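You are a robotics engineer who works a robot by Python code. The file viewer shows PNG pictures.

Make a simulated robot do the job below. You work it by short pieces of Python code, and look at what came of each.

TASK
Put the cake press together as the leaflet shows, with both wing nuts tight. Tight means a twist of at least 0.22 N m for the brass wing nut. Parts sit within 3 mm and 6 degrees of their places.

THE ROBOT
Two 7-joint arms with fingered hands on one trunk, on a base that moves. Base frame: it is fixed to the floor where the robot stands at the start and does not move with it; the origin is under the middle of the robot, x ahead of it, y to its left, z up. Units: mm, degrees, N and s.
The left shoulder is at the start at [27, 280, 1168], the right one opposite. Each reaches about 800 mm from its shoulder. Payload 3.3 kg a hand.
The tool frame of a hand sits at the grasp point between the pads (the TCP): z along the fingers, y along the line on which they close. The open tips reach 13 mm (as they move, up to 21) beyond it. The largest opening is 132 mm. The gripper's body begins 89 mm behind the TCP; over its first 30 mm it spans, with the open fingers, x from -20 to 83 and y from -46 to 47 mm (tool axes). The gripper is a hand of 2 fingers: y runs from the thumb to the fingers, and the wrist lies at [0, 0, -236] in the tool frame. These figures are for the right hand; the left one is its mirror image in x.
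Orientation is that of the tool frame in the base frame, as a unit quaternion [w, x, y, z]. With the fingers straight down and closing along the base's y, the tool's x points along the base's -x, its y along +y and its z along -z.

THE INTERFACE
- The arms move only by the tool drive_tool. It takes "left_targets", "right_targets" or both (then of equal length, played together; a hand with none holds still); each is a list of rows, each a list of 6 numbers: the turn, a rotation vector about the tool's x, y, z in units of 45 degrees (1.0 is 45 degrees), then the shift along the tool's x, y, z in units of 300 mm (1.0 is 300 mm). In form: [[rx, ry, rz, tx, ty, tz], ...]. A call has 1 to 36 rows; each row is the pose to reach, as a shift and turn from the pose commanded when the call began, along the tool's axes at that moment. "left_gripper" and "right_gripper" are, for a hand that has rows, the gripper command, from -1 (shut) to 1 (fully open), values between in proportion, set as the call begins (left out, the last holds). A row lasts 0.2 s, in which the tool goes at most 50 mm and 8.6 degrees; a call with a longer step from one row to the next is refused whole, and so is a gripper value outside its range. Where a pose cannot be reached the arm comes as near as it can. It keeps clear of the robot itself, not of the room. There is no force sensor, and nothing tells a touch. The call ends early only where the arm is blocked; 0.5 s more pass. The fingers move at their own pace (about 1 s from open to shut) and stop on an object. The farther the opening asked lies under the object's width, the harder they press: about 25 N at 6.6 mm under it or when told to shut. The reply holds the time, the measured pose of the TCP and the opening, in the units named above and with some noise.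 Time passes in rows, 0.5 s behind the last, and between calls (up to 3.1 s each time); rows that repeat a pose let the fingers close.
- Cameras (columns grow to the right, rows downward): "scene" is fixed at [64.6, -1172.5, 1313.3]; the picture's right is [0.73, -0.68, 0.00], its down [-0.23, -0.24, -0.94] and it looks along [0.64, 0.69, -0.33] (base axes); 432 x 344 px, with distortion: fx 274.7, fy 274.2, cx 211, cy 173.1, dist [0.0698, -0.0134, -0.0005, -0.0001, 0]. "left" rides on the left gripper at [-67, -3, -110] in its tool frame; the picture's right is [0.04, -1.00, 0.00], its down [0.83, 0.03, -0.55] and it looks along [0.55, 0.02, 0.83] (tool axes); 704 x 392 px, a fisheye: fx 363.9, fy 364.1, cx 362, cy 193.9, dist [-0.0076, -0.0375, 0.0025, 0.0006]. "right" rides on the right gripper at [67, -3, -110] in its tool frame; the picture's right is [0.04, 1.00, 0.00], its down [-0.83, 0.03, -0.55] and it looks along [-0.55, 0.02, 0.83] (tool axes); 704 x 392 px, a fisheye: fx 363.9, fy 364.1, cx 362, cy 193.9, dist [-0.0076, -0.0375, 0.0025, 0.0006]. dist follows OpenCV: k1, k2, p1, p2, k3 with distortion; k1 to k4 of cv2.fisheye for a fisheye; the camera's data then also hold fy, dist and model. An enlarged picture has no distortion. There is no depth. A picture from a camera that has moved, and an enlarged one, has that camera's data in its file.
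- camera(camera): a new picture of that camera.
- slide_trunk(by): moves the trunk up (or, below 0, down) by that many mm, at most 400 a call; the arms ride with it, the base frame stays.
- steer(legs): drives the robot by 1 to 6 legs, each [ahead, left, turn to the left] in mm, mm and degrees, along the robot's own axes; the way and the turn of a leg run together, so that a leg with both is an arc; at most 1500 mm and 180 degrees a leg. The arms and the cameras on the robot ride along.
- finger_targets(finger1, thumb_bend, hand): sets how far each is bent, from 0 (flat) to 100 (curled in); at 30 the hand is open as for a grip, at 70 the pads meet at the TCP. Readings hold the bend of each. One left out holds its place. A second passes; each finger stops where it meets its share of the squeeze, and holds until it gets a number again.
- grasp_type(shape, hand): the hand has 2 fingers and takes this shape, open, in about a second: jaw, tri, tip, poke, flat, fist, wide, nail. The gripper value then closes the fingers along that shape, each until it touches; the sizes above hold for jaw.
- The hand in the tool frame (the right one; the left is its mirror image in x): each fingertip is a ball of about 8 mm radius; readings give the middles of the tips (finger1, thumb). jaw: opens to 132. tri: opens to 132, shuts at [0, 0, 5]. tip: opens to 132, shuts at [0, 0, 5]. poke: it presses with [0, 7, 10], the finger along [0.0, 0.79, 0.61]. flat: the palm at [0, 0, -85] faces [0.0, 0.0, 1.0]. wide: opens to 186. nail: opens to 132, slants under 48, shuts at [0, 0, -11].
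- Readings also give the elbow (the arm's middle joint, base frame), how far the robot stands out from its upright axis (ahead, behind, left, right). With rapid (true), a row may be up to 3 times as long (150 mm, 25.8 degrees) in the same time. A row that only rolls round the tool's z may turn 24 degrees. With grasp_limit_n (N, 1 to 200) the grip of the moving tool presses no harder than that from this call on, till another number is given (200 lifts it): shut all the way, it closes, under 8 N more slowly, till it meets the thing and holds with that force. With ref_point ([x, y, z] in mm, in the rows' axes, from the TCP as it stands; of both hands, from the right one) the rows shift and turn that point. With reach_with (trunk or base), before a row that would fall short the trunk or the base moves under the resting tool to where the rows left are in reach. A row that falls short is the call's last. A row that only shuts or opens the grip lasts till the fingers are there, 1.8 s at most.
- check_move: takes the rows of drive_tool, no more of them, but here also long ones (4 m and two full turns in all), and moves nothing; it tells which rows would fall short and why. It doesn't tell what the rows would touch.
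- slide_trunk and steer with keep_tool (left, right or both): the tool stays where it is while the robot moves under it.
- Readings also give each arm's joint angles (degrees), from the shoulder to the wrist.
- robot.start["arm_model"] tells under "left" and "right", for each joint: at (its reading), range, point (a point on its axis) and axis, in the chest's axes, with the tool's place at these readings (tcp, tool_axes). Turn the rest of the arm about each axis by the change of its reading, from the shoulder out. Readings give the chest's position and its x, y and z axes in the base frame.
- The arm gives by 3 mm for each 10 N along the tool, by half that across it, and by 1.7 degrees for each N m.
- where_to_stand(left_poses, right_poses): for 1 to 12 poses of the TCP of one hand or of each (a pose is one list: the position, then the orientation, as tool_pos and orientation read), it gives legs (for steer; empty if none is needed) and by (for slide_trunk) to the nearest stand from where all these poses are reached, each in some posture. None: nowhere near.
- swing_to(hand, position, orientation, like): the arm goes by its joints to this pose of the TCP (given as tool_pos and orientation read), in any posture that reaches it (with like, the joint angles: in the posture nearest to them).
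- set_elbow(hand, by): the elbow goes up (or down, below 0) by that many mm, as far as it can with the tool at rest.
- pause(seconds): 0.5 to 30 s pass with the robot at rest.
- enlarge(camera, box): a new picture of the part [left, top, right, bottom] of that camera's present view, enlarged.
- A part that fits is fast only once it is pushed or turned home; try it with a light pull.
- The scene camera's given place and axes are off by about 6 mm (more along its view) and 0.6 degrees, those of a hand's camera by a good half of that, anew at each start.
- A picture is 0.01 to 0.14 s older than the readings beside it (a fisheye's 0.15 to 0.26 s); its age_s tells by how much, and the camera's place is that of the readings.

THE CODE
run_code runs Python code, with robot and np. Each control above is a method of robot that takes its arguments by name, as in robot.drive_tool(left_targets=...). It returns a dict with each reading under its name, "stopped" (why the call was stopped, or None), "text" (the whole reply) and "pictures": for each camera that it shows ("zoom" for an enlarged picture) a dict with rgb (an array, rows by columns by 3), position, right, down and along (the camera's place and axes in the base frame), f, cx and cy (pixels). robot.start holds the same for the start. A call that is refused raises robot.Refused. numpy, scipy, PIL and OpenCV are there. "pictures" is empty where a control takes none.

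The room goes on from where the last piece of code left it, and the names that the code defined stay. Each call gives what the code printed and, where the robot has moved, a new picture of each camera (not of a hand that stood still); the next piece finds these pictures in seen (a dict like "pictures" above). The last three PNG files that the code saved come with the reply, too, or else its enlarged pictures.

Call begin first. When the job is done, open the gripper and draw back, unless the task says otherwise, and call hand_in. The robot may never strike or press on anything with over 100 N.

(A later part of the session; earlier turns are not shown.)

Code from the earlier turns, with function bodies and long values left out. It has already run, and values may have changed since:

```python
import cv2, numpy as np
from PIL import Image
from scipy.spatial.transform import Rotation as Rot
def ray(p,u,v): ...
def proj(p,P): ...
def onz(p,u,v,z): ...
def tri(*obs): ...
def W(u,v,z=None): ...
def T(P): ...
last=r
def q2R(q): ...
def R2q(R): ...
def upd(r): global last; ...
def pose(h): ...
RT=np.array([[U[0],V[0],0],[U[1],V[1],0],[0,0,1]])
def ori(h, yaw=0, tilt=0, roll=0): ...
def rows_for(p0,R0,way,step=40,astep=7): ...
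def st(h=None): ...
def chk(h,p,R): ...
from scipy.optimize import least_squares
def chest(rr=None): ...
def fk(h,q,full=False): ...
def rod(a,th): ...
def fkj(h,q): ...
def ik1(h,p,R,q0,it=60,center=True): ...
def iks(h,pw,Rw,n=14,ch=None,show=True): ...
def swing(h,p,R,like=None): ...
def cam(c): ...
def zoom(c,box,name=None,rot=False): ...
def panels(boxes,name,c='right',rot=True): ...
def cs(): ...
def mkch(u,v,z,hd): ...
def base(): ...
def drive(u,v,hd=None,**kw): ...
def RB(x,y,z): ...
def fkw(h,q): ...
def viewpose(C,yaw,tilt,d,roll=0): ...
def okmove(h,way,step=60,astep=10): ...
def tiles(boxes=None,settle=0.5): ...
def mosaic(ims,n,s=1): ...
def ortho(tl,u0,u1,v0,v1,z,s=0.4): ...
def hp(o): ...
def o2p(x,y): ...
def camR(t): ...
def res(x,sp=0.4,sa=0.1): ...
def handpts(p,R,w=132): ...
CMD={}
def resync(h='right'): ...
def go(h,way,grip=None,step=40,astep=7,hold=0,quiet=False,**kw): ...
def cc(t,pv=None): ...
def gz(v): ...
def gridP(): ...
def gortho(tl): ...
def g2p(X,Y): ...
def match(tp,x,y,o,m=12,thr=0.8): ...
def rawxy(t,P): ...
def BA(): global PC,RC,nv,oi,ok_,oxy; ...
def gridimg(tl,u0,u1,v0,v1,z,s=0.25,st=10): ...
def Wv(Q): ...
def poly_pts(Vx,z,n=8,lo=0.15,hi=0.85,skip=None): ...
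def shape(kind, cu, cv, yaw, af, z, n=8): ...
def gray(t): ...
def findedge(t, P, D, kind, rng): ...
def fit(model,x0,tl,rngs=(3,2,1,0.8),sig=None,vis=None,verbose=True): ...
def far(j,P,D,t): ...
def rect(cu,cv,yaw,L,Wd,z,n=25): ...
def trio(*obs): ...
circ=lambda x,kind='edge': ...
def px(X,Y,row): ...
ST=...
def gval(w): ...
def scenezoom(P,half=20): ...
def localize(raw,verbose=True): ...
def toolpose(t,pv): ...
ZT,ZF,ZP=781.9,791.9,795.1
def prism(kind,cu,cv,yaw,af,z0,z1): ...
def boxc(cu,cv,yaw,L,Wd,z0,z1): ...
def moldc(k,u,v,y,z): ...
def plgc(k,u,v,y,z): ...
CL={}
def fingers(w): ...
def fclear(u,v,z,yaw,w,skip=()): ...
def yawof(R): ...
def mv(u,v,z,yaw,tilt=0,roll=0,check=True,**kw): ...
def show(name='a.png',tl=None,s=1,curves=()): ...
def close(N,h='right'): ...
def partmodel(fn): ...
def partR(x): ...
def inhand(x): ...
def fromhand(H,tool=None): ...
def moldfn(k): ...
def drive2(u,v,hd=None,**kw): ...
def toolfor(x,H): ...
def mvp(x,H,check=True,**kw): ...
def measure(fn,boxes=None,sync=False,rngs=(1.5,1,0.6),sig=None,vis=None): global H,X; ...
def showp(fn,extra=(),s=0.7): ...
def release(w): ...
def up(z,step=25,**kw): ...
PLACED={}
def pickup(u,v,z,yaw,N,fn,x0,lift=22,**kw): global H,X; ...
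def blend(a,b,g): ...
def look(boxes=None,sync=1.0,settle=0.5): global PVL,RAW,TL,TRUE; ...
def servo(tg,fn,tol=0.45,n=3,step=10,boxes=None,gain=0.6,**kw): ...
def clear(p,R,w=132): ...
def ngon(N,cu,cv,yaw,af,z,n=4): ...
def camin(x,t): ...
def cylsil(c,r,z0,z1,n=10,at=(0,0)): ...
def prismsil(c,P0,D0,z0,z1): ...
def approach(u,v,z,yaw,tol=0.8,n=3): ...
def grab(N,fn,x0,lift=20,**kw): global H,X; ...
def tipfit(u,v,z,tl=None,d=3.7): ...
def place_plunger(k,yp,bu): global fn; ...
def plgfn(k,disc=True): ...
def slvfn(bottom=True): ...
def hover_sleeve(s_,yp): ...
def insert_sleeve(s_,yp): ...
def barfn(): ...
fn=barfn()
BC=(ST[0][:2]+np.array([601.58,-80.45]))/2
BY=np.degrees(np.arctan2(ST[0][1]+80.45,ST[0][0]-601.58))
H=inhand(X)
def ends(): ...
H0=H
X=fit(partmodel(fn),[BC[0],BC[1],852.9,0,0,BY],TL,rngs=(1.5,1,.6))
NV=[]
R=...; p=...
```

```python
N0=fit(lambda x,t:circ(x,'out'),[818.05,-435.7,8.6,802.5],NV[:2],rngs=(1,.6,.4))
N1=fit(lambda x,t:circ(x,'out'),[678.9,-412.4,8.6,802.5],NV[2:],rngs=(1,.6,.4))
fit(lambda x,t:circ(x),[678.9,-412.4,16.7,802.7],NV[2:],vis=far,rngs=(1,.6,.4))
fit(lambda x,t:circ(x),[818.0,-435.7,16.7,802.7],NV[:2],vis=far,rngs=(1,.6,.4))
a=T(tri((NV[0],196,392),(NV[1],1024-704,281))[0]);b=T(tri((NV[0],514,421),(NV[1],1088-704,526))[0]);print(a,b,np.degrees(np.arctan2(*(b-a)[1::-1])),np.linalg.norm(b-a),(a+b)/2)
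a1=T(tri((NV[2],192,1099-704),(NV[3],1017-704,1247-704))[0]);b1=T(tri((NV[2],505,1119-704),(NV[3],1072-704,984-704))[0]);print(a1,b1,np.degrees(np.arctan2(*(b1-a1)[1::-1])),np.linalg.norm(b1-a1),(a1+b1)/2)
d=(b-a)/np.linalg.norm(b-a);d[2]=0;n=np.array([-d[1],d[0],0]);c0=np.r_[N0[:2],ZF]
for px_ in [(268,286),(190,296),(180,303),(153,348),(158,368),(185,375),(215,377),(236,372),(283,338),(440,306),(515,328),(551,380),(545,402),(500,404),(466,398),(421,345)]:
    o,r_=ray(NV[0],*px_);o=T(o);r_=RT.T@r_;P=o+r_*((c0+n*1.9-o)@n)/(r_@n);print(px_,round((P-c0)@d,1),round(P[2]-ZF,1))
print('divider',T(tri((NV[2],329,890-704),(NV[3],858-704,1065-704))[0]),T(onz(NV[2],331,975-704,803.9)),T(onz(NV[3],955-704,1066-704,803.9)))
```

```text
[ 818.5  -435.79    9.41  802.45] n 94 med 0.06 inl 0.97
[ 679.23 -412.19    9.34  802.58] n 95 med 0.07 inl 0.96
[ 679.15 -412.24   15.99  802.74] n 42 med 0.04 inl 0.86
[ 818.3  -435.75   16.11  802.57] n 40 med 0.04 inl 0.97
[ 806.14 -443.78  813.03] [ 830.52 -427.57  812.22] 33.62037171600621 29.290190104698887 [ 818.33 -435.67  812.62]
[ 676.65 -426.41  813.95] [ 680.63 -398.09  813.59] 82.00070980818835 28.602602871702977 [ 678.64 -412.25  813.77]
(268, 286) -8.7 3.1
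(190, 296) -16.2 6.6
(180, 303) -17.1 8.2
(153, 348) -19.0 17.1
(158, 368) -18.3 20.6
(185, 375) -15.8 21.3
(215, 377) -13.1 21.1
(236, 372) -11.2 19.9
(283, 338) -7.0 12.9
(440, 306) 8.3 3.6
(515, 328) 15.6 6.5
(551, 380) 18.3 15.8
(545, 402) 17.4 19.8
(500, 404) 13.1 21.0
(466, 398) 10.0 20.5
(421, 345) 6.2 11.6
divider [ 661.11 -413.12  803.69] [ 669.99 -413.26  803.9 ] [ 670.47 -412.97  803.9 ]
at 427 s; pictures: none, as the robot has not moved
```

```python
NUT=[np.array([818.35,-435.75,33.6]),np.array([679.15,-412.24,82.0])]
CL['post0']=boxc(845.9,-439.5,0,9.6,53,ZF,803.8);CL['post1']=boxc(665.7,-439.5,0,9.6,53,ZF,803.8)
CL['rail']=boxc(760,-472.5,0,380,8,ZF,798)
WING=np.array([(8.3,3.3),(16,6.5),(18.7,16.5),(17.7,20.3),(15.5,21.2),(11,20.3),(6.5,12)])
def wingc(u,v,yaw,z):
    P=poly_pts(WING,0,6,0,1)[0];Q=np.vstack([np.c_[s*P[:,0],np.full(len(P),y),P[:,1]] for s in(-1,1) for y in(-1.9,1.9)])
    return Q@Rot.from_euler('z',yaw,degrees=True).as_matrix().T+[u,v,z]
for i in(0,1): CL['n%d'%i]=wingc(*NUT[i],ZF)
for i,ys in ((0,(105,112,118,124)),(1,(130,135,140,145,150,155))):
    print([(y,fclear(*NUT[i][:2],805.3,y,27),fclear(*NUT[i][:2],805.3,y,13)) for y in ys])
ZN=8.4
def nutfn(wings=True,bottom=True):
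    memo={}
    def fn(x,t):
        t=t if t is not None else TL[0];c=camin(x,t)
        c0=memo.setdefault((id(t),tuple(np.round(T(t['position']),1))),c)
        P,D=shape('rd',0,0,0,16.0,10.7-ZN);k=np.abs(P[:,1])>3.5;o=[(P[k],D[k],'edge')]
        P,D=shape('rd',0,0,0,9.35,10.6-ZN);o.append((P,D,'out'))
        if bottom:
            P,D=shape('rd',0,0,0,16,0.3-ZN);k=((P[:,:2]@c0[:2])/8/np.linalg.norm(c0[:2])>0.3);o.append((P[k],D[k],'edge'))
        if wings:
            A=np.array([[17.9,19.5],[17.2,20.6],[16.2,21.05],[15,21.2],[14,21.2],[13,21.05],[12,20.7]]);Dd=np.gradient(A,axis=0);Dd/=np.linalg.norm(Dd,axis=1)[:,None]
            P=np.vstack([np.c_[s*A[:,0],np.full(len(A),y),A[:,1]-ZN] for s in(-1,1) for y in(-1.85,1.85)]);D=np.vstack([np.c_[s*Dd[:,0],0*Dd[:,0],Dd[:,1]] for s in(-1,1) for y in(-1,1)])
            o.append((P,D,'edge'))
        return o
    return fn
fn=nutfn()
for i in (0,1): fit(partmodel(fn),[*NUT[i][:2],ZF+ZN,0,0,NUT[i][2]],NV[2*i:2*i+2],rngs=(.8,.6,.4))
m=NUT[0];yw=118
mv(730,-400,890,60,grip=gval(27),quiet=True);mv(m[0],m[1],860,yw,quiet=True);look()
approach(m[0],m[1],832,yw,tol=0.6);print(last['right_joint angles'],last['right_width'],okmove('right',(W(m[0],m[1],803),ori('right',yw))))
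X=fit(partmodel(fn),[*m[:2],ZF+ZN,0,0,m[2]],TL,rngs=(.8,.6,.4));showp(fn,s=0.6)
```

```text
[(105, (3.3, 'rail'), (4.1, 'n0')), (112, (4.1, 'rail'), (5.0, 'n0')), (118, (2.7, 'post0'), (5.7, 'post0')), (124, (0.6, 'post0'), (4.1, 'post0'))]
[(130, (6.1, 'n1'), (1.0, 'n1')), (135, (7.3, 'n1'), (1.7, 'n1')), (140, (6.8, 'post1'), (2.4, 'post1')), (145, (5.3, 'post1'), (1.5, 'post1')), (150, (3.8, 'post1'), (0.4, 'post1')), (155, (2.2, 'post1'), (-0.7, 'post1'))]
[ 818.4  -435.76  800.24   -0.34    0.4    33.53] n 240 med 0.09 inl 0.92
[ 679.24 -412.19  800.28   -0.     -1.06   82.29] n 225 med 0.09 inl 0.94
true [ 818.19 -435.94  859.29] yaw 118.32 true-cmd [-0.16 -0.19 -0.71] [0.05 0.24 0.32] 
true [ 819.71 -435.59  832.5 ] yaw 117.80 true-cmd [1.36 0.16 0.5 ] [-0.35 -0.05 -0.2 ] 
true [ 818.87 -435.78  831.66] yaw 117.82 true-cmd [ 0.52 -0.03 -0.34] [-0.35  0.05 -0.18] 
[-46.9, 96.0, -18.1, 55.0, -29.7, 35.1, -39.5] 27.3 (False, 'right hand would fall short: row 1 (row 1: joint 1 at its end (1 is at the shoulder); short by 14.0 mm and 0.0 degrees; another posture of the arm reaches the last pose; with reach_with the robot looks for a place from which the rows are in reach)')
[ 819.07 -435.56  799.18    0.59   -1.83   33.9 ] n 190 med 0.05 inl 0.99
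at 434 s; pictures: scene, right, a.png
```

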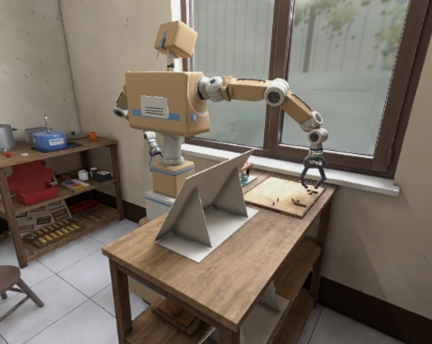

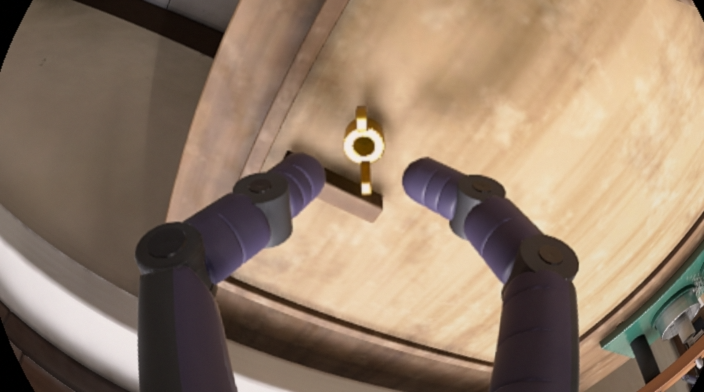

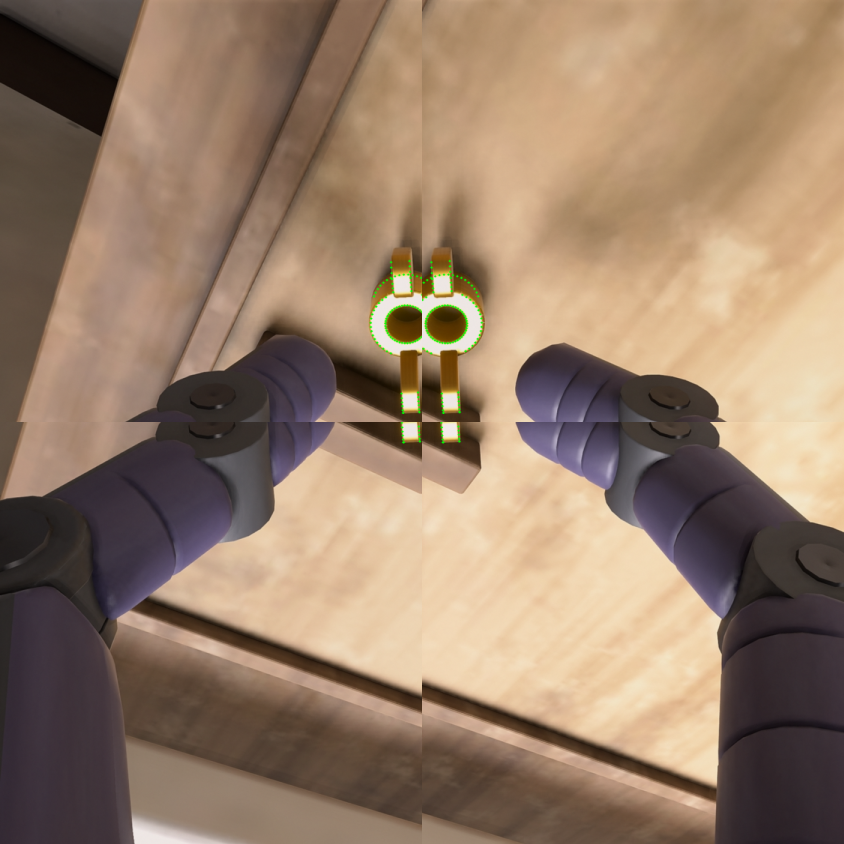

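```python
up(930,quiet=True);upd(robot.slide_trunk(by=-70));resync();cs();st('right')
yw=116
mv(m[0],m[1],845,yw,quiet=True);look()
approach(m[0],m[1],820,yw,tol=0.6)
approach(m[0],m[1],808,yw,tol=0.6,n=2);print(last['right_joint angles'])
mv(m[0],m[1],805.2,yw,step=3,quiet=True);look(sync=False)
X=fit(partmodel(fn),[*m[:2],ZF+ZN,0,0,m[2]],TL,rngs=(.8,.6,.4));print(inhand(X)[0]);showp(fn,s=0.6)
```

```text
chest T [ 700.87  317.72 1183.6 ] x [ 1.    0.01 -0.03] travel [-466.0, 295.0] out [280.0, 298.0, 592.0, 816.0] base [693.72 321.08] 0.40000000000000036
right T [ 818.58 -435.31  860.6 ] z-axis [ 0.  0. -1.] y-axis [-0.46  0.89  0.  ] w 27.3 j [-3.4, 110.4, -58.7, 67.3, -32.3, 40.4, -38.2] elb [ 741.7 -246.8 1259.5]
true [ 818.46 -436.4   845.06] yaw 116.44 true-cmd [ 0.11 -0.65  0.06] [0.21 0.02 0.44] 
true [ 817.9  -435.39  820.01] yaw 115.96 true-cmd [-0.45  0.36  0.01] [-0.1  -0.2  -0.04] 
true [ 817.86 -435.54  807.69] yaw 115.95 true-cmd [-0.49  0.21 -0.31] [-0.4   0.2  -0.05] 
[-9.2, 102.2, -52.4, 62.5, -32.8, 35.7, -38.1]
true [ 818.06 -435.61  805.61] yaw 115.93 true-cmd [-0.29  0.14  0.41] [ 0.01 -0.01 -0.07] 
[ 817.88 -436.02  801.33   -1.08    1.29   33.7 ] n 204 med 0.06 inl 0.97
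[ 0.34 -0.29  4.28]
at 441 s; pictures: scene, right, left, a.png
```

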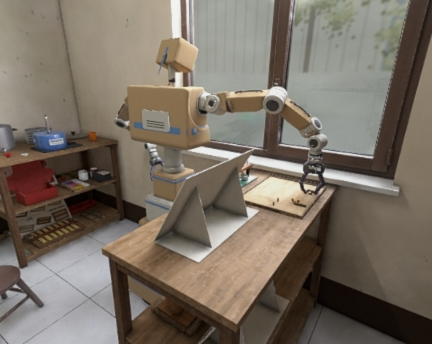

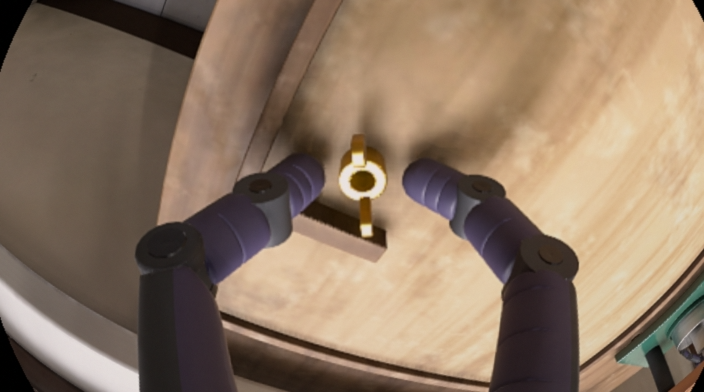

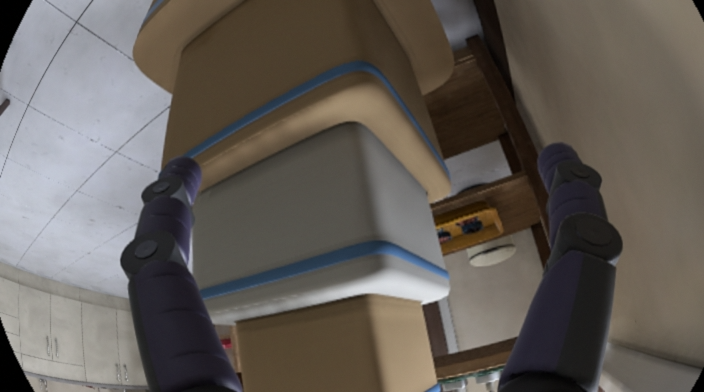

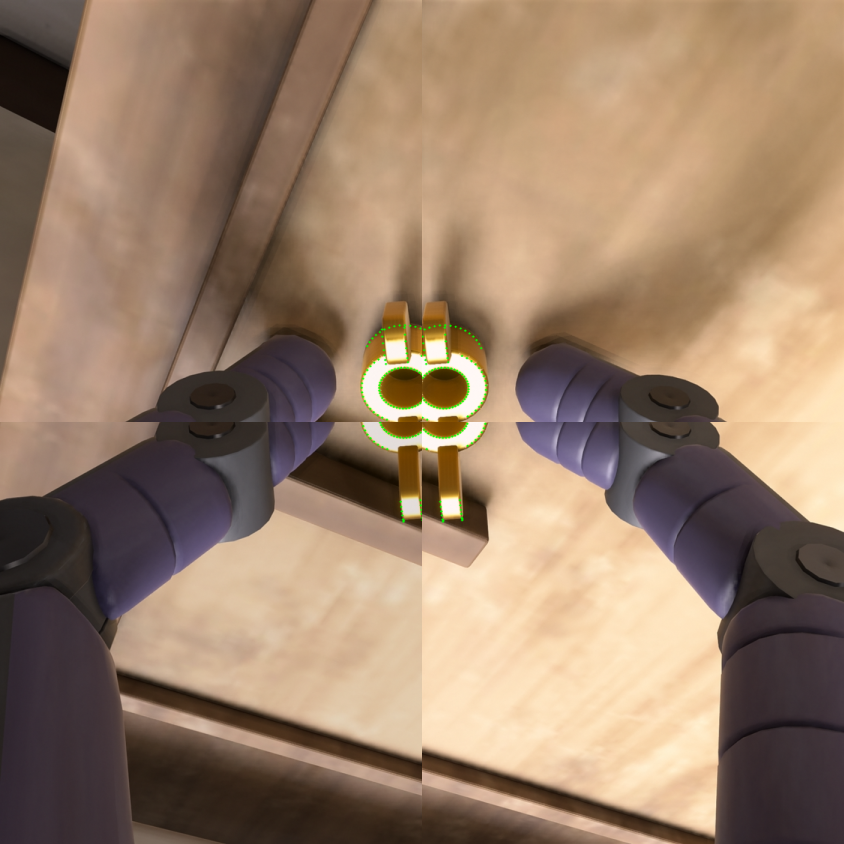

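```python
up(T(CMD['right'][0])[2]-0.3,quiet=True)
NS=dict(sig=[1,1,.05,5,5,5])
grab(10,fn,[*m[:2],ZF+ZN,0,0,m[2]],lift=25,rngs=(2,1.2,.8,.5),sig=[3,3,.1,10,10,10])
def nutzoom(P=None,half=58):
    P=W(*X[:3]) if P is None else P
    q=proj(cc(cam('right'),PVL),P)[0];return cc(zoom('right',[q[0]-half,q[1]-half,q[0]+half,q[1]+half]),PVL)
z=nutzoom();show(tl=[z,scenezoom2(W(*X[:3]))] if 0 else [z],curves=[(c[0],(0,255,0)) for c in partmodel(fn)(X,z)])
```

```text
at [ 818.52 -434.17  803.6 ] err [ 0.17  1.58 -1.3 ] ang [-0.1  -0.13  0.07] w 13.9
tips [[-0.4, 12.8, 3.8], [0.3, -14.1, 3.8]] [67.0, 66.0]
true [ 817.61 -436.35  829.96] yaw 115.93 true-cmd [-0.74 -0.6   0.06] [ 0.02 -0.1  -0.07] 
[ 818.37 -436.06  824.65   -1.94   -3.63   38.1 ] n 171 med 0.09 inl 0.94
in hand [-0.8  -0.07  5.32] w 13.9
at 445 s; pictures: scene, right, a.png
```

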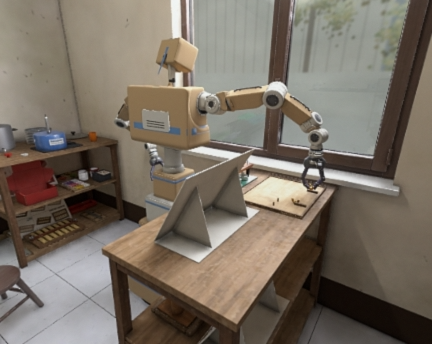

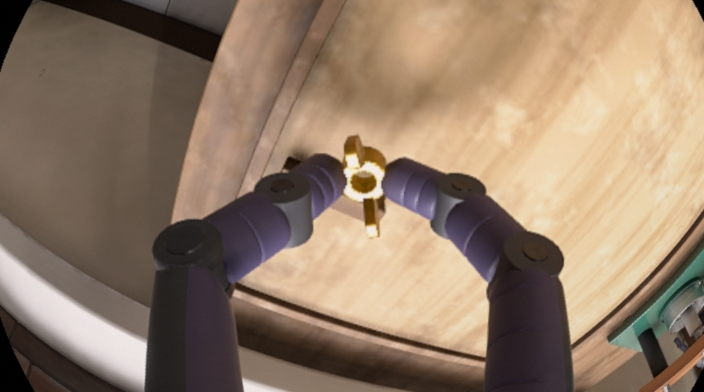

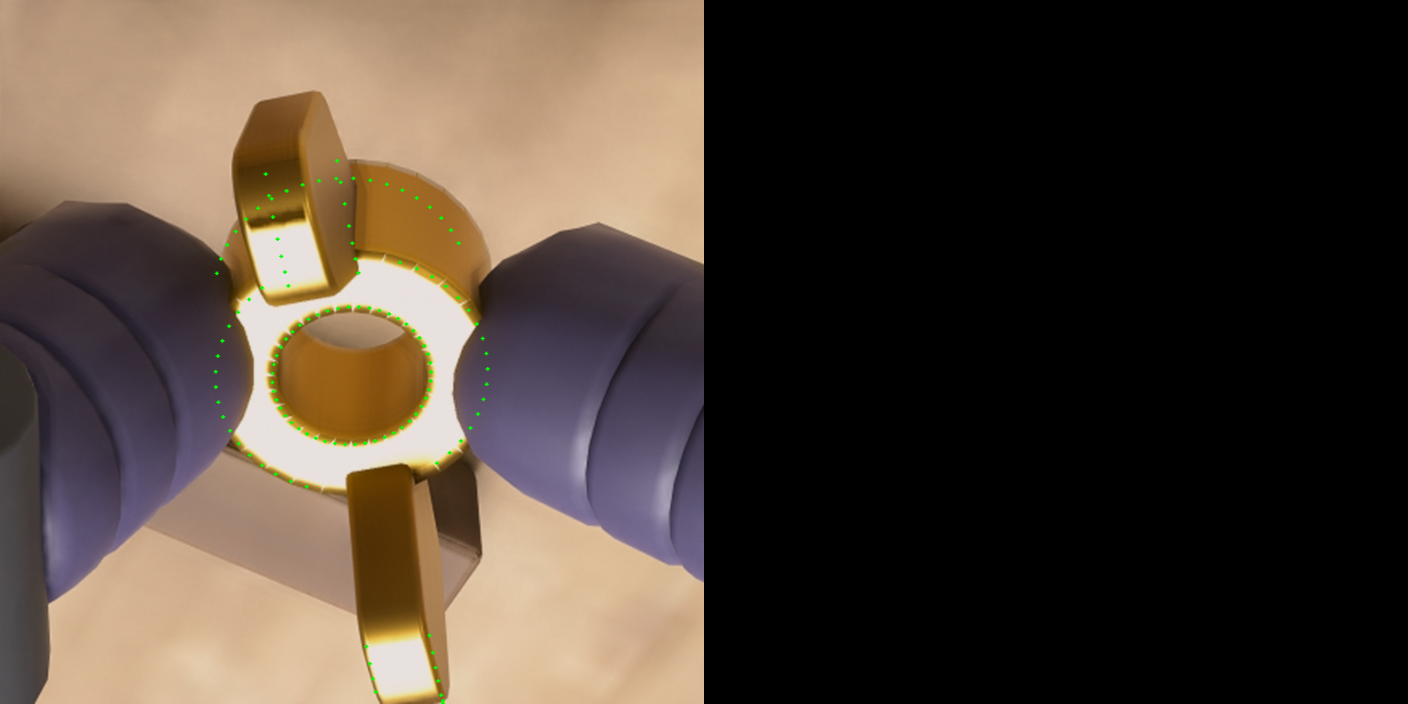

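```python
def nutinit(z,w1,w2,bore,x0):
    pts=np.array([[-14.5,0,21.2-ZN],[14.5,0,21.2-ZN],[0,0,10.6-ZN]]);q=np.array([w1,w2,bore],float)
    f=lambda x:np.r_[(proj(z,Wv(pts@partR(x).T+x[:3]))-q).ravel()/4,(x[2]-x0[2])/0.3]
    return least_squares(f,x0).x
x0=nutinit(z,(293,260),(405,675),(350,375),X);print(x0)
X=fit(partmodel(fn),x0,[z],rngs=(.8,.6,.4),sig=[3,3,.3,10,10,10]);H=inhand(X);print(H[0],np.degrees(Rot.from_matrix(H[1]).as_euler('xyz')))
show(tl=[z],curves=[(c[0],(0,255,0)) for c in partmodel(fn)(X,z)])
```

```text
[ 818.11 -436.2   824.63   -1.59    0.83   40.41]
[ 818.31 -435.92  824.63    2.45   -1.25   41.3 ] n 97 med 0.10 inl 0.99
[-0.8   0.08  5.33] [-178.93    2.47  164.66]
at 445 s; pictures: a.png
```

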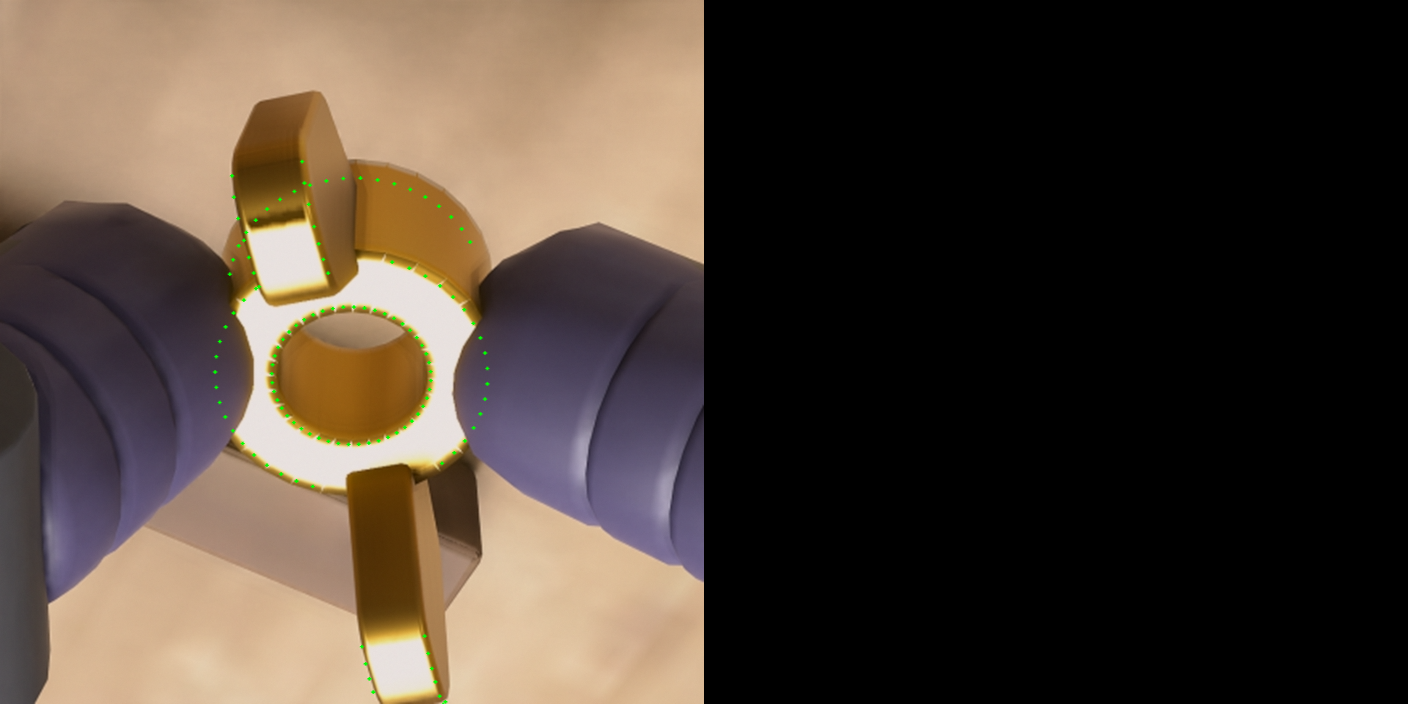

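```python
WING=np.array([(8.5,3.35),(15.7,6.4),(16.7,8.0),(18.6,16.5),(18.6,18.5),(17.85,20.2),(15.5,21.2),(12.9,21.05),(10.8,20.2),(6.6,12.3)])
def nutfn(zn=None):
    memo={};zn=ZN if zn is None else zn
    def build(c):
        c=c+[0,0,zn];o=[]
        P,D=shape('rd',0,0,0,16.0,10.7);k=np.abs(P[:,1])>3.5;o.append((P[k],D[k],'edge'))
        P,D=shape('rd',0,0,0,9.35,10.6);o.append((P[::2],D[::2],'out'))
        P,D=shape('rd',0,0,0,16,0.3);k=((P[:,:2]@c[:2])/8/np.linalg.norm(c[:2])>0.2);o.append((P[k],D[k],'edge'))
        Ps=[];Ds=[]
        for s in(-1,1):
            for i in range(len(WING)-1):
                a,b=WING[i],WING[i+1];L=np.linalg.norm(b-a);d=(b-a)/L;n=np.array([s*d[1],0,-d[0]]);mid=np.array([s*(a[0]+b[0])/2,0,(a[1]+b[1])/2])
                fr=n@(c-mid)>0
                for y in(-1.85,1.85):
                    if fr or (c[1]-y)*y>0:
                        for f_ in (np.arange(max(1,int(L/1.5)))+.5)/max(1,int(L/1.5)):
                            p=a+(b-a)*f_;Ps.append([s*p[0],y,p[1]]);Ds.append([s*d[0],0,d[1]])
                if i>0 and fr!=frp:
                    for y in(-1,-.5,0,.5,1): Ps.append([s*a[0],y,a[1]]);Ds.append([0,1,0])
                frp=fr
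        o.append((np.array(Ps),np.array(Ds,float),'edge'))
        return [(P-[0,0,zn],D,k) for P,D,k in o]
    def fn(x,t):
        t=t if t is not None else TL[0];key=(id(t),tuple(np.round(T(t['position']),1)))
        if key not in memo: memo[key]=build(camin(x,t))
        return memo[key]
    return fn
def score(fn,x,tl):
    r=[]
    for t in tl:
        for P,D,k in partmodel(fn)(x,t):
            ok,q,n,sc=findedge(t,Wv(P),D@RT.T,k,0.5);d=np.abs(((proj(t,Wv(P))-q)*n).sum(1)/sc);r+=list(ok*np.exp(-(d/0.15)**2))
    return np.mean(r)
def nutfit(x0,tl,sig=[3,3,.15,10,10,10],tilts=(0,-5,5,-10,10),yaws=(0,),verbose=True):
    best=None;ax=RT.T@TRUE[1][:,1]
    for a in tilts:
      for y in yaws:
        x=np.array(x0,float);x[3:5]+=ax[:2]*a;x[5]+=y;f_=nutfn()
        x=fit(partmodel(f_),x,tl,rngs=(1.2,.7,.45),sig=sig,verbose=False);s_=score(f_,x,tl)
        if best is None or s_>best[0]: best=(s_,x,f_)
    if verbose: print('nut',best[1],'score %.2f'%best[0])
    return best[1],best[2]
for i in (0,1): nutfit([*NUT[i][:2],ZF+ZN,0,0,NUT[i][2]],NV[2*i:2*i+2],tilts=(0,))
z=nutzoom(W(*X[:3])+[0,0,5],66)
X,fn=nutfit(X,[z]);H=inhand(X);print(H[0])
show(tl=[z],curves=[(c[0],(0,255,0)) for c in partmodel(fn)(X,z)])
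```

```text
nut [ 818.23 -435.72  800.33    0.51   -0.25   33.73] score 0.46
nut [ 679.14 -412.11  800.29    0.83   -0.86   82.61] score 0.44
nut [ 818.19 -435.88  824.62    2.02    0.1    41.4 ] score 0.44
[-0.72  0.17  5.35]
at 445 s; pictures: a.png
```

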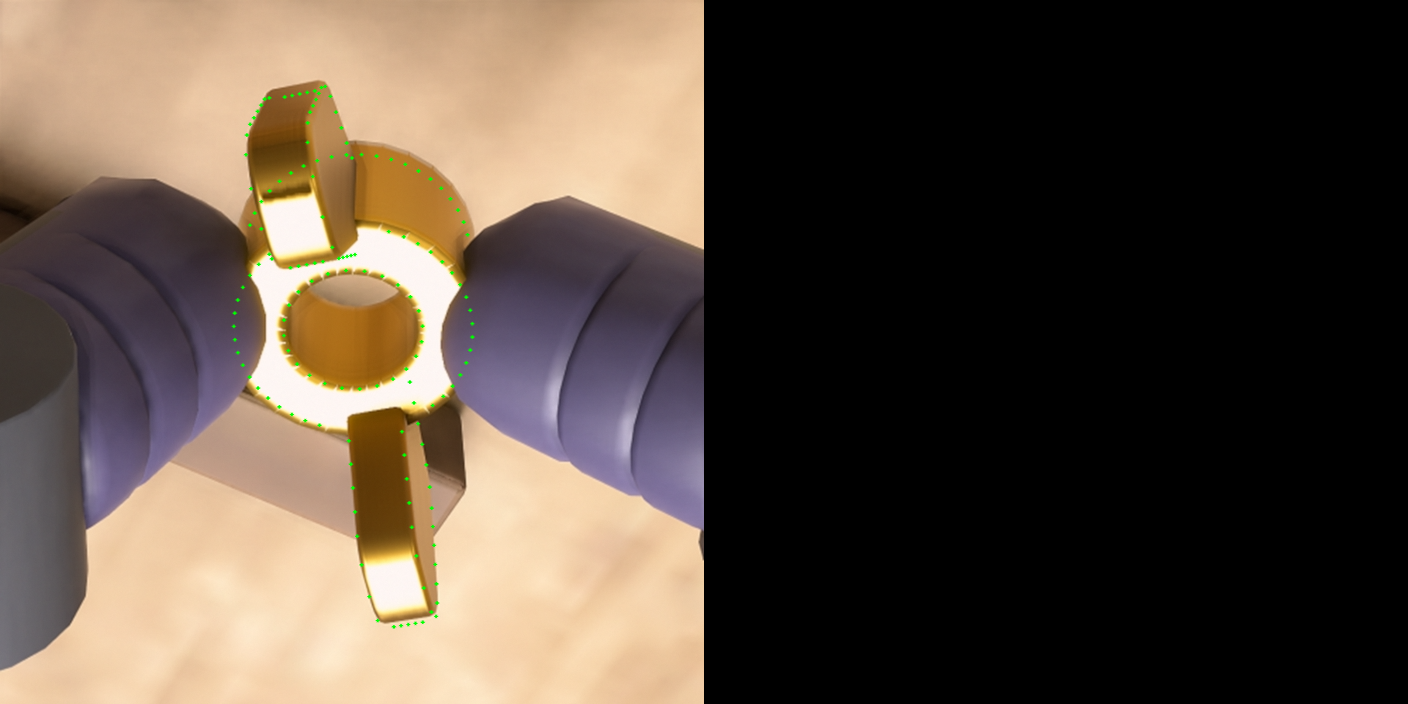

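```python
def near(j,P,D,t): return ~far(j,P,D,t)
print(fit(lambda x,t:circ(x),[818.35,-435.75,16.6,792.3],NV[:2],vis=near,rngs=(1,.6,.4),sig=[.05,.05,5,.05]))
ims=[]
for i,t in enumerate(NV):
    x=np.array([*NUT[i//2][:2],ZF+ZN,0,0,NUT[i//2][2]]);im=t['rgb'].copy()
    for c in partmodel(nutfn())(x,t):
        for q in proj(t,Wv(c[0])): cv2.circle(im,(int(q[0]*16),int(q[1]*16)),16,(0,200,0),-1,cv2.LINE_AA,4)
    ims.append(im[130:600,120:590])
Image.fromarray(mosaic(ims,2,1.4)).save('a.png')
```

```text
[ 818.34 -435.78   17.05  792.3 ] n 43 med 0.12 inl 0.91
[ 818.34 -435.78   17.05  792.3 ]
at 445 s; pictures: a.png
```

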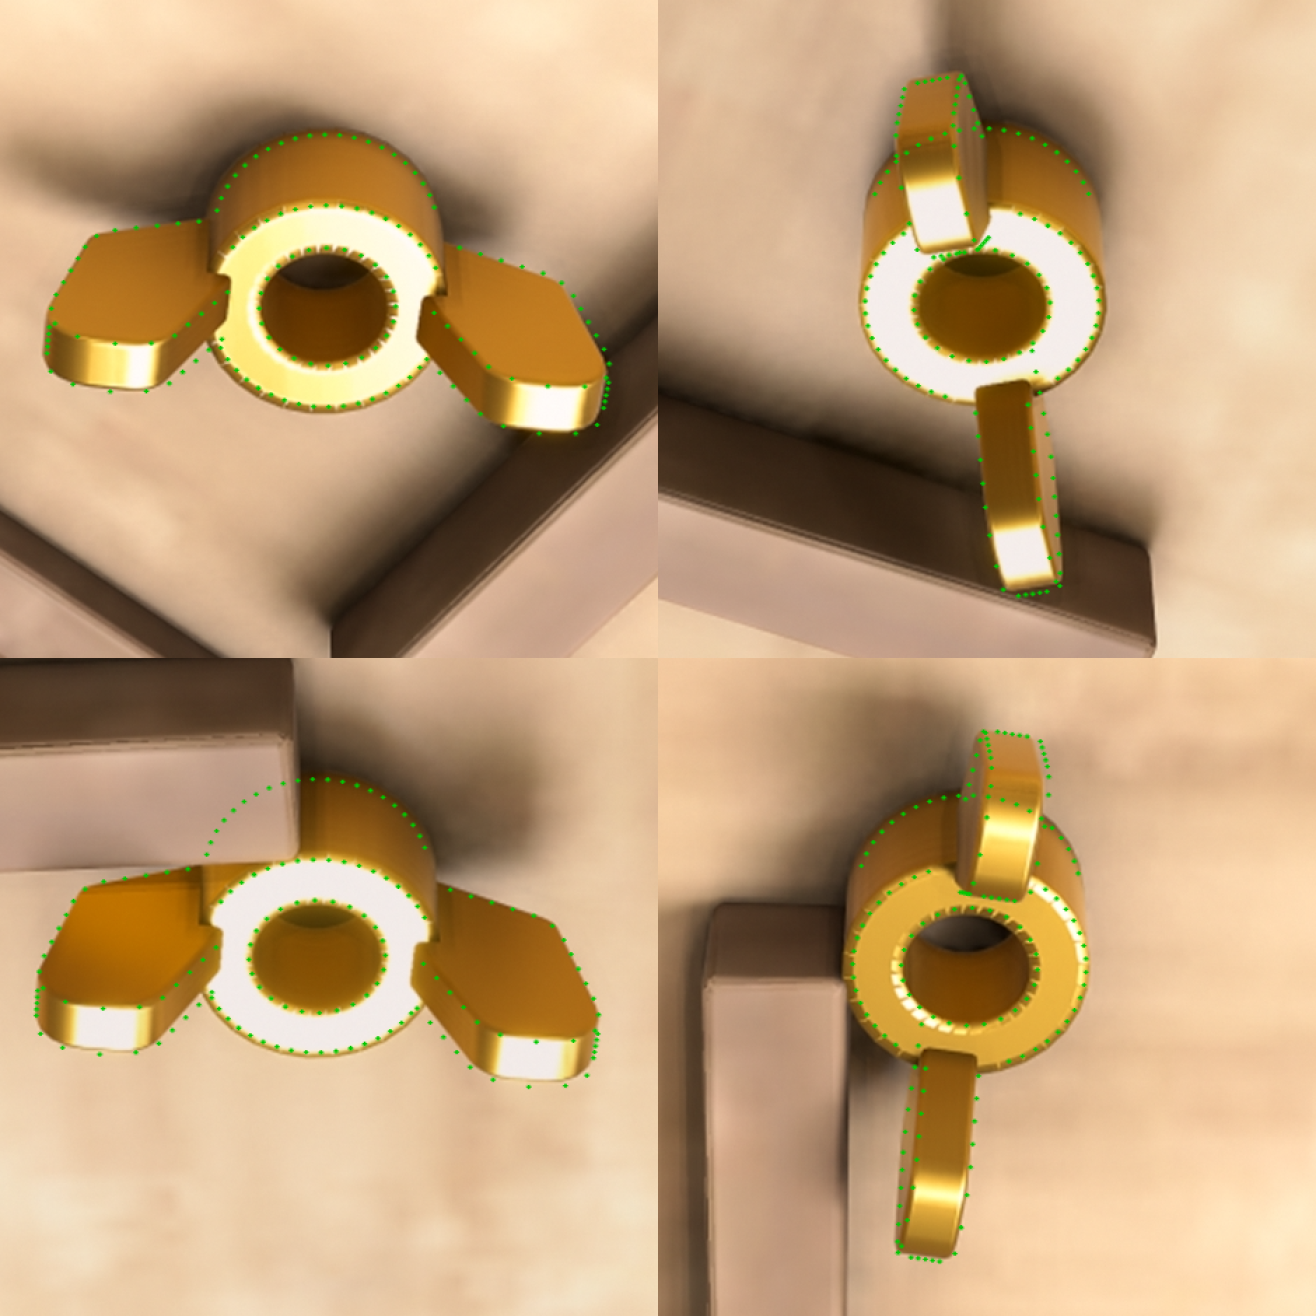

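```python
WING=np.array([(8.7,3.35),(15.7,6.4),(16.7,8.0),(18.45,16.3),(18.4,18.3),(17.6,19.9),(15.5,20.8),(12.9,20.7),(10.9,19.6),(6.8,11.6)])
def nutfn(zn=None):
    memo={};zn=ZN if zn is None else zn
    def build(c):
        c=c+[0,0,zn];o=[]
        P,D=shape('rd',0,0,0,16.1,10.7);k=np.abs(P[:,1])>3.5;o.append((P[k],D[k],'edge'))
        P,D=shape('rd',0,0,0,9.35,10.6);o.append((P[::2],D[::2],'out'))
        P,D=shape('rd',0,0,0,17,0.3);k=((P[:,:2]@c[:2])/8.5/np.linalg.norm(c[:2])>0.2);o.append((P[k],D[k],'edge'))
        Ps=[];Ds=[]
        for s in(-1,1):
            for i in range(len(WING)-1):
                a,b=WING[i],WING[i+1];L=np.linalg.norm(b-a);d=(b-a)/L;n=np.array([s*d[1],0,-d[0]]);mid=np.array([s*(a[0]+b[0])/2,0,(a[1]+b[1])/2])
                fr=n@(c-mid)>0
                for y in(-1.75,1.75):
                    if fr or (c[1]-y)*y>0:
                        for f_ in (np.arange(max(1,int(L/1.5)))+.5)/max(1,int(L/1.5)):
                            p=a+(b-a)*f_;Ps.append([s*p[0],y,p[1]]);Ds.append([s*d[0],0,d[1]])
                if i>0 and fr!=frp:
                    for y in(-1,-.5,0,.5,1): Ps.append([s*a[0],y,a[1]]);Ds.append([0,1,0])
                frp=fr
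        o.append((np.array(Ps),np.array(Ds,float),'edge'))
        return [(P-[0,0,zn],D,k) for P,D,k in o]
    def fn(x,t):
        t=t if t is not None else TL[0];key=(id(t),tuple(np.round(T(t['position']),1)))
        if key not in memo: memo[key]=build(camin(x,t))
        return memo[key]
    return fn
X,fn=nutfit(X,[z],tilts=(0,-4,4));H=inhand(X);print(H[0])
def nutlook(sync=0.6,x0=None,name='a.png',**kw):
    global X,H,fn,NZ
    look(sync=sync);x0=fromhand(H) if x0 is None else np.array(x0,float)
    NZ=nutzoom(W(*x0[:3])+[0,0,4],66);kw.setdefault('tilts',(0,-4,4));kw.setdefault('yaws',(0,-5,5))
    X,fn=nutfit(x0,[NZ],**kw);H=inhand(X);print('  in hand',H[0],'rel yaw %.1f'%(X[5]-yawof(TRUE[1])),'w',last['right_width'])
    if name: show(name,tl=[NZ,TL[0]],curves=[(c[0],(0,255,0)) for c in partmodel(fn)(X,NZ)])
del CL['n0']
up(860,quiet=True);p,R=CMD['right'];go('right',(W(790,-370,860),R),quiet=True)
upd(robot.slide_trunk(by=125));resync();st('right')
drive2(690,575,0);cs()
mv(840,-100,940,170,quiet=True);mv(857.7,-82.85,930,225,quiet=True);print(last['right_joint angles'])
nutlook(sync=1)
```

```text
nut [ 817.1  -436.53  826.44    0.8     1.79   41.24] score 0.52
[0.54 0.06 3.52]
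at [ 788.13 -369.84  856.8 ] err [-1.87  0.16 -3.2 ] ang [ 0.01 -0.11 -0.08] w 13.8
right T [ 789.32 -369.99  983.2 ] z-axis [ 0.  0. -1.] y-axis [-0.44  0.9  -0.  ] w 14.5 j [10.6, 119.9, -72.8, 93.2, -28.0, 26.5, -29.7] elb [ 704.72 -227.9  1426.6 ]
chest T [ 691.71  574.23 1306.3 ] x [ 1.    0.01 -0.01] travel [-588.0, 173.0] out [280.0, 298.0, 592.0, 745.0] base [689.25 573.73] 0.40000000000000036
[-23.1, 116.7, -48.5, 92.8, -15.0, 21.5, -122.3]
true [857.89 -84.61 932.47] yaw -134.99 true-cmd [ 0.19 -1.76  2.47] [ 0.03 -0.26  0.01] 
nut [857.24 -85.09 927.56   1.4    0.13 151.91] score 0.43
  in hand [-0.14  0.81  4.91] rel yaw 286.9 w 14.5
at 456 s; pictures: scene, right, left, a.png
```

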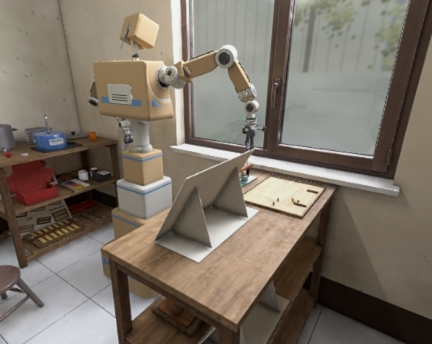

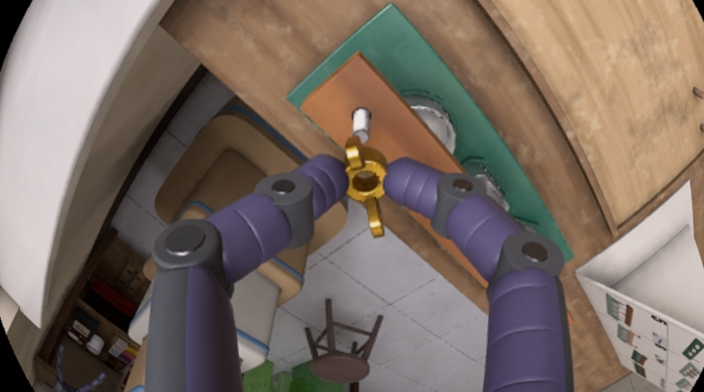

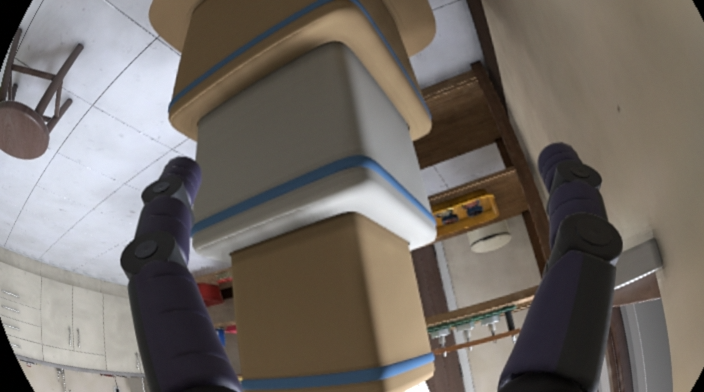

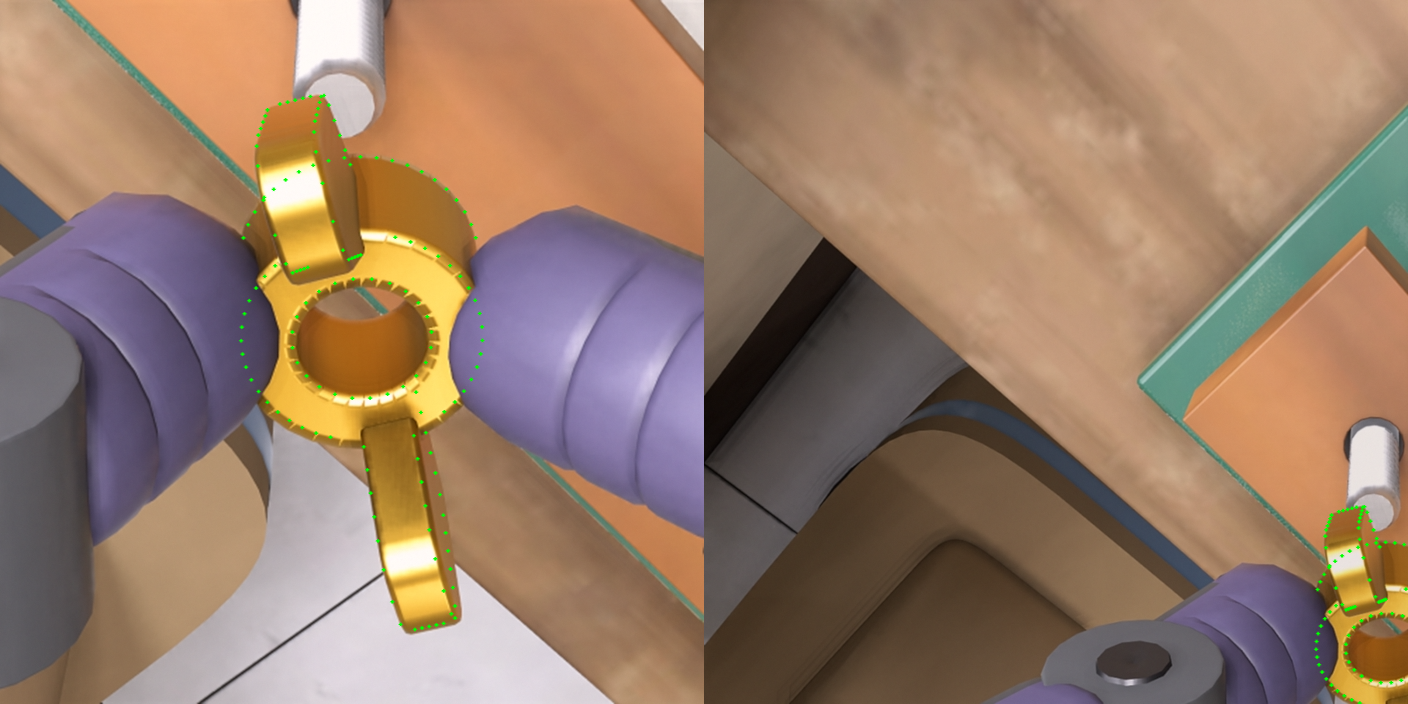

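```python
def studfit(i,tl,top=None):
    return fit(lambda x,t:[cylsil(T(t['position']),3.95,869,top or 884,12,at=x[:2])+('edge',)]+([shape('rd',x[0],x[1],0,6,890.77)+('edge',)] if top is None else []),ST[i][:2],tl,rngs=(1.2,.7,.4),sig=[1,1])
studfit(0,[NZ]);print(PVL)
HELD=dict(sig=[3,3,.005,5,5,10])
def heldx():
    h=(np.r_[H[0][:2],4.9],H[1]);return fromhand(h)
def nutlook(sync=0.6,x0=None,name='a.png',held=False,**kw):
    global X,H,fn,NZ
    look(sync=sync);x0=(heldx() if held else fromhand(H)) if x0 is None else np.array(x0,float)
    NZ=nutzoom(W(*x0[:3])+[0,0,4],66);kw.setdefault('tilts',(0,-4,4));kw.setdefault('yaws',(0,-5,5))
    if held: kw.update(HELD)
    X,fn=nutfit(x0,[NZ],**kw);H=inhand(X);print('  in hand',H[0],'rel yaw %.1f'%((X[5]-yawof(TRUE[1])+180)%360-180),'w',last['right_width'])
    if name: show(name,tl=[NZ,TL[0]],curves=[(c[0],(0,255,0)) for c in partmodel(fn)(X,NZ)])
def toolat(i,z,yaw,H):
    R=ori('right',yaw);return W(ST[i][0],ST[i][1],z)-R@np.r_[H[0][:2],0],R
for k in range(3):
    go('right',toolat(0,894+ZN+4.9,225,H),step=8,quiet=True);nutlook(held=True);print('err',X[:2]-ST[0][:2],X[2]-ZN)
    if np.linalg.norm(X[:2]-ST[0][:2])<0.45: break
studfit(0,[NZ],880)
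```

```text
[857.53 -82.85] n 58 med 0.03 inl 1.00
[ 0.01  0.06 -0.12 -0.62  0.71  0.36]
true [857.29 -83.44 907.27] yaw -135.08 true-cmd [-1.08 -1.07 -0.03] [ 0.04 -0.23 -0.08] 
nut [856.82 -83.85 902.36   1.06  -0.18 152.05] score 0.43
  in hand [-0.06  0.64  4.9 ] rel yaw -72.9 w 14.5
err [-0.88 -1.  ] 893.9645011579877
true [857.66 -81.86 906.57] yaw -135.06 true-cmd [-0.53  0.58 -0.73] [-0.26  0.22 -0.06] 
nut [857.35 -82.35 901.68   0.82  -0.03 151.98] score 0.43
  in hand [0.13 0.54 4.9 ] rel yaw -73.0 w 14.5
err [-0.35  0.5 ] 893.2776262937376
true [857.92 -82.38 907.04] yaw -135.06 true-cmd [-0.07 -0.   -0.26] [-0.27  0.22 -0.06] 
nut [857.61 -82.84 902.15   0.96   0.14 151.98] score 0.42
  in hand [0.1  0.52 4.9 ] rel yaw -73.0 w 14.5
err [-0.1  0. ] 893.7458229021405
[847.06 -74.56] n 4 med 0.05 inl 1.00
at 459 s; pictures: scene, right, a.png
```

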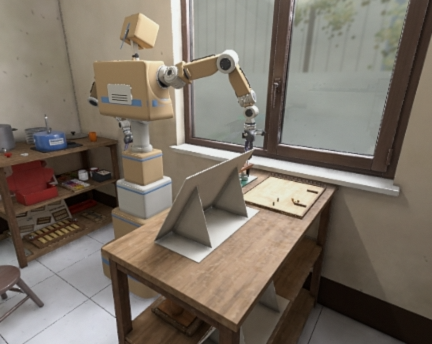

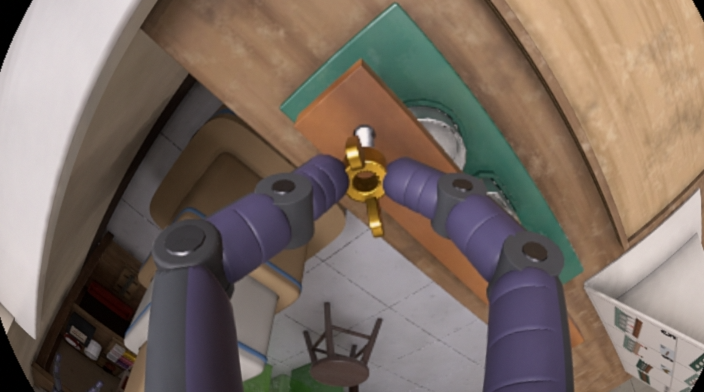

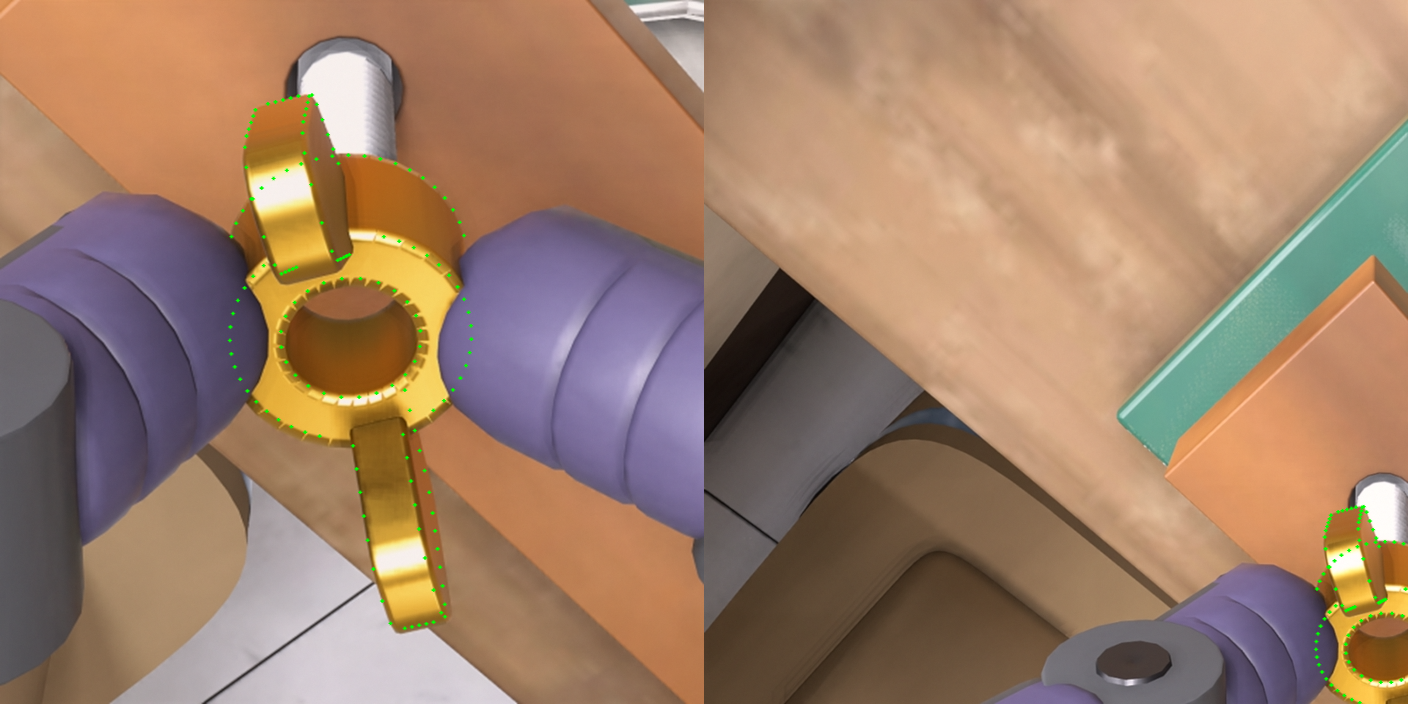

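```python
H0=H
for zb in (889,886.5):
    go('right',toolat(0,zb+ZN+4.9,225,H0),step=1.5,quiet=True);nutlook(sync=False,held=True);print('cmd',zb,'err',X[:2]-ST[0][:2],X[2]-ZN)
```

```text
true [858.19 -83.52 902.92] yaw -135.07 true-cmd [ 0.2  -1.12  0.62] [ 0.14 -0.12 -0.07] 
nut [858.05 -83.55 898.02  -0.78   0.29 152.22] score 0.40
  in hand [-0.08  0.14  4.9 ] rel yaw -72.7 w 13.9
cmd 889 err [ 0.35 -0.7 ] 889.6196095921987
true [858.09 -83.25 900.86] yaw -135.07 true-cmd [ 0.1  -0.85  1.06] [ 0.13 -0.14 -0.07] 
nut [857.93 -83.26 895.96   0.09   1.32 152.35] score 0.40
  in hand [-0.11  0.14  4.9 ] rel yaw -72.6 w 13.9
cmd 886.5 err [ 0.22 -0.42] 887.5609371864357
at 462 s; pictures: scene, right, a.png
```

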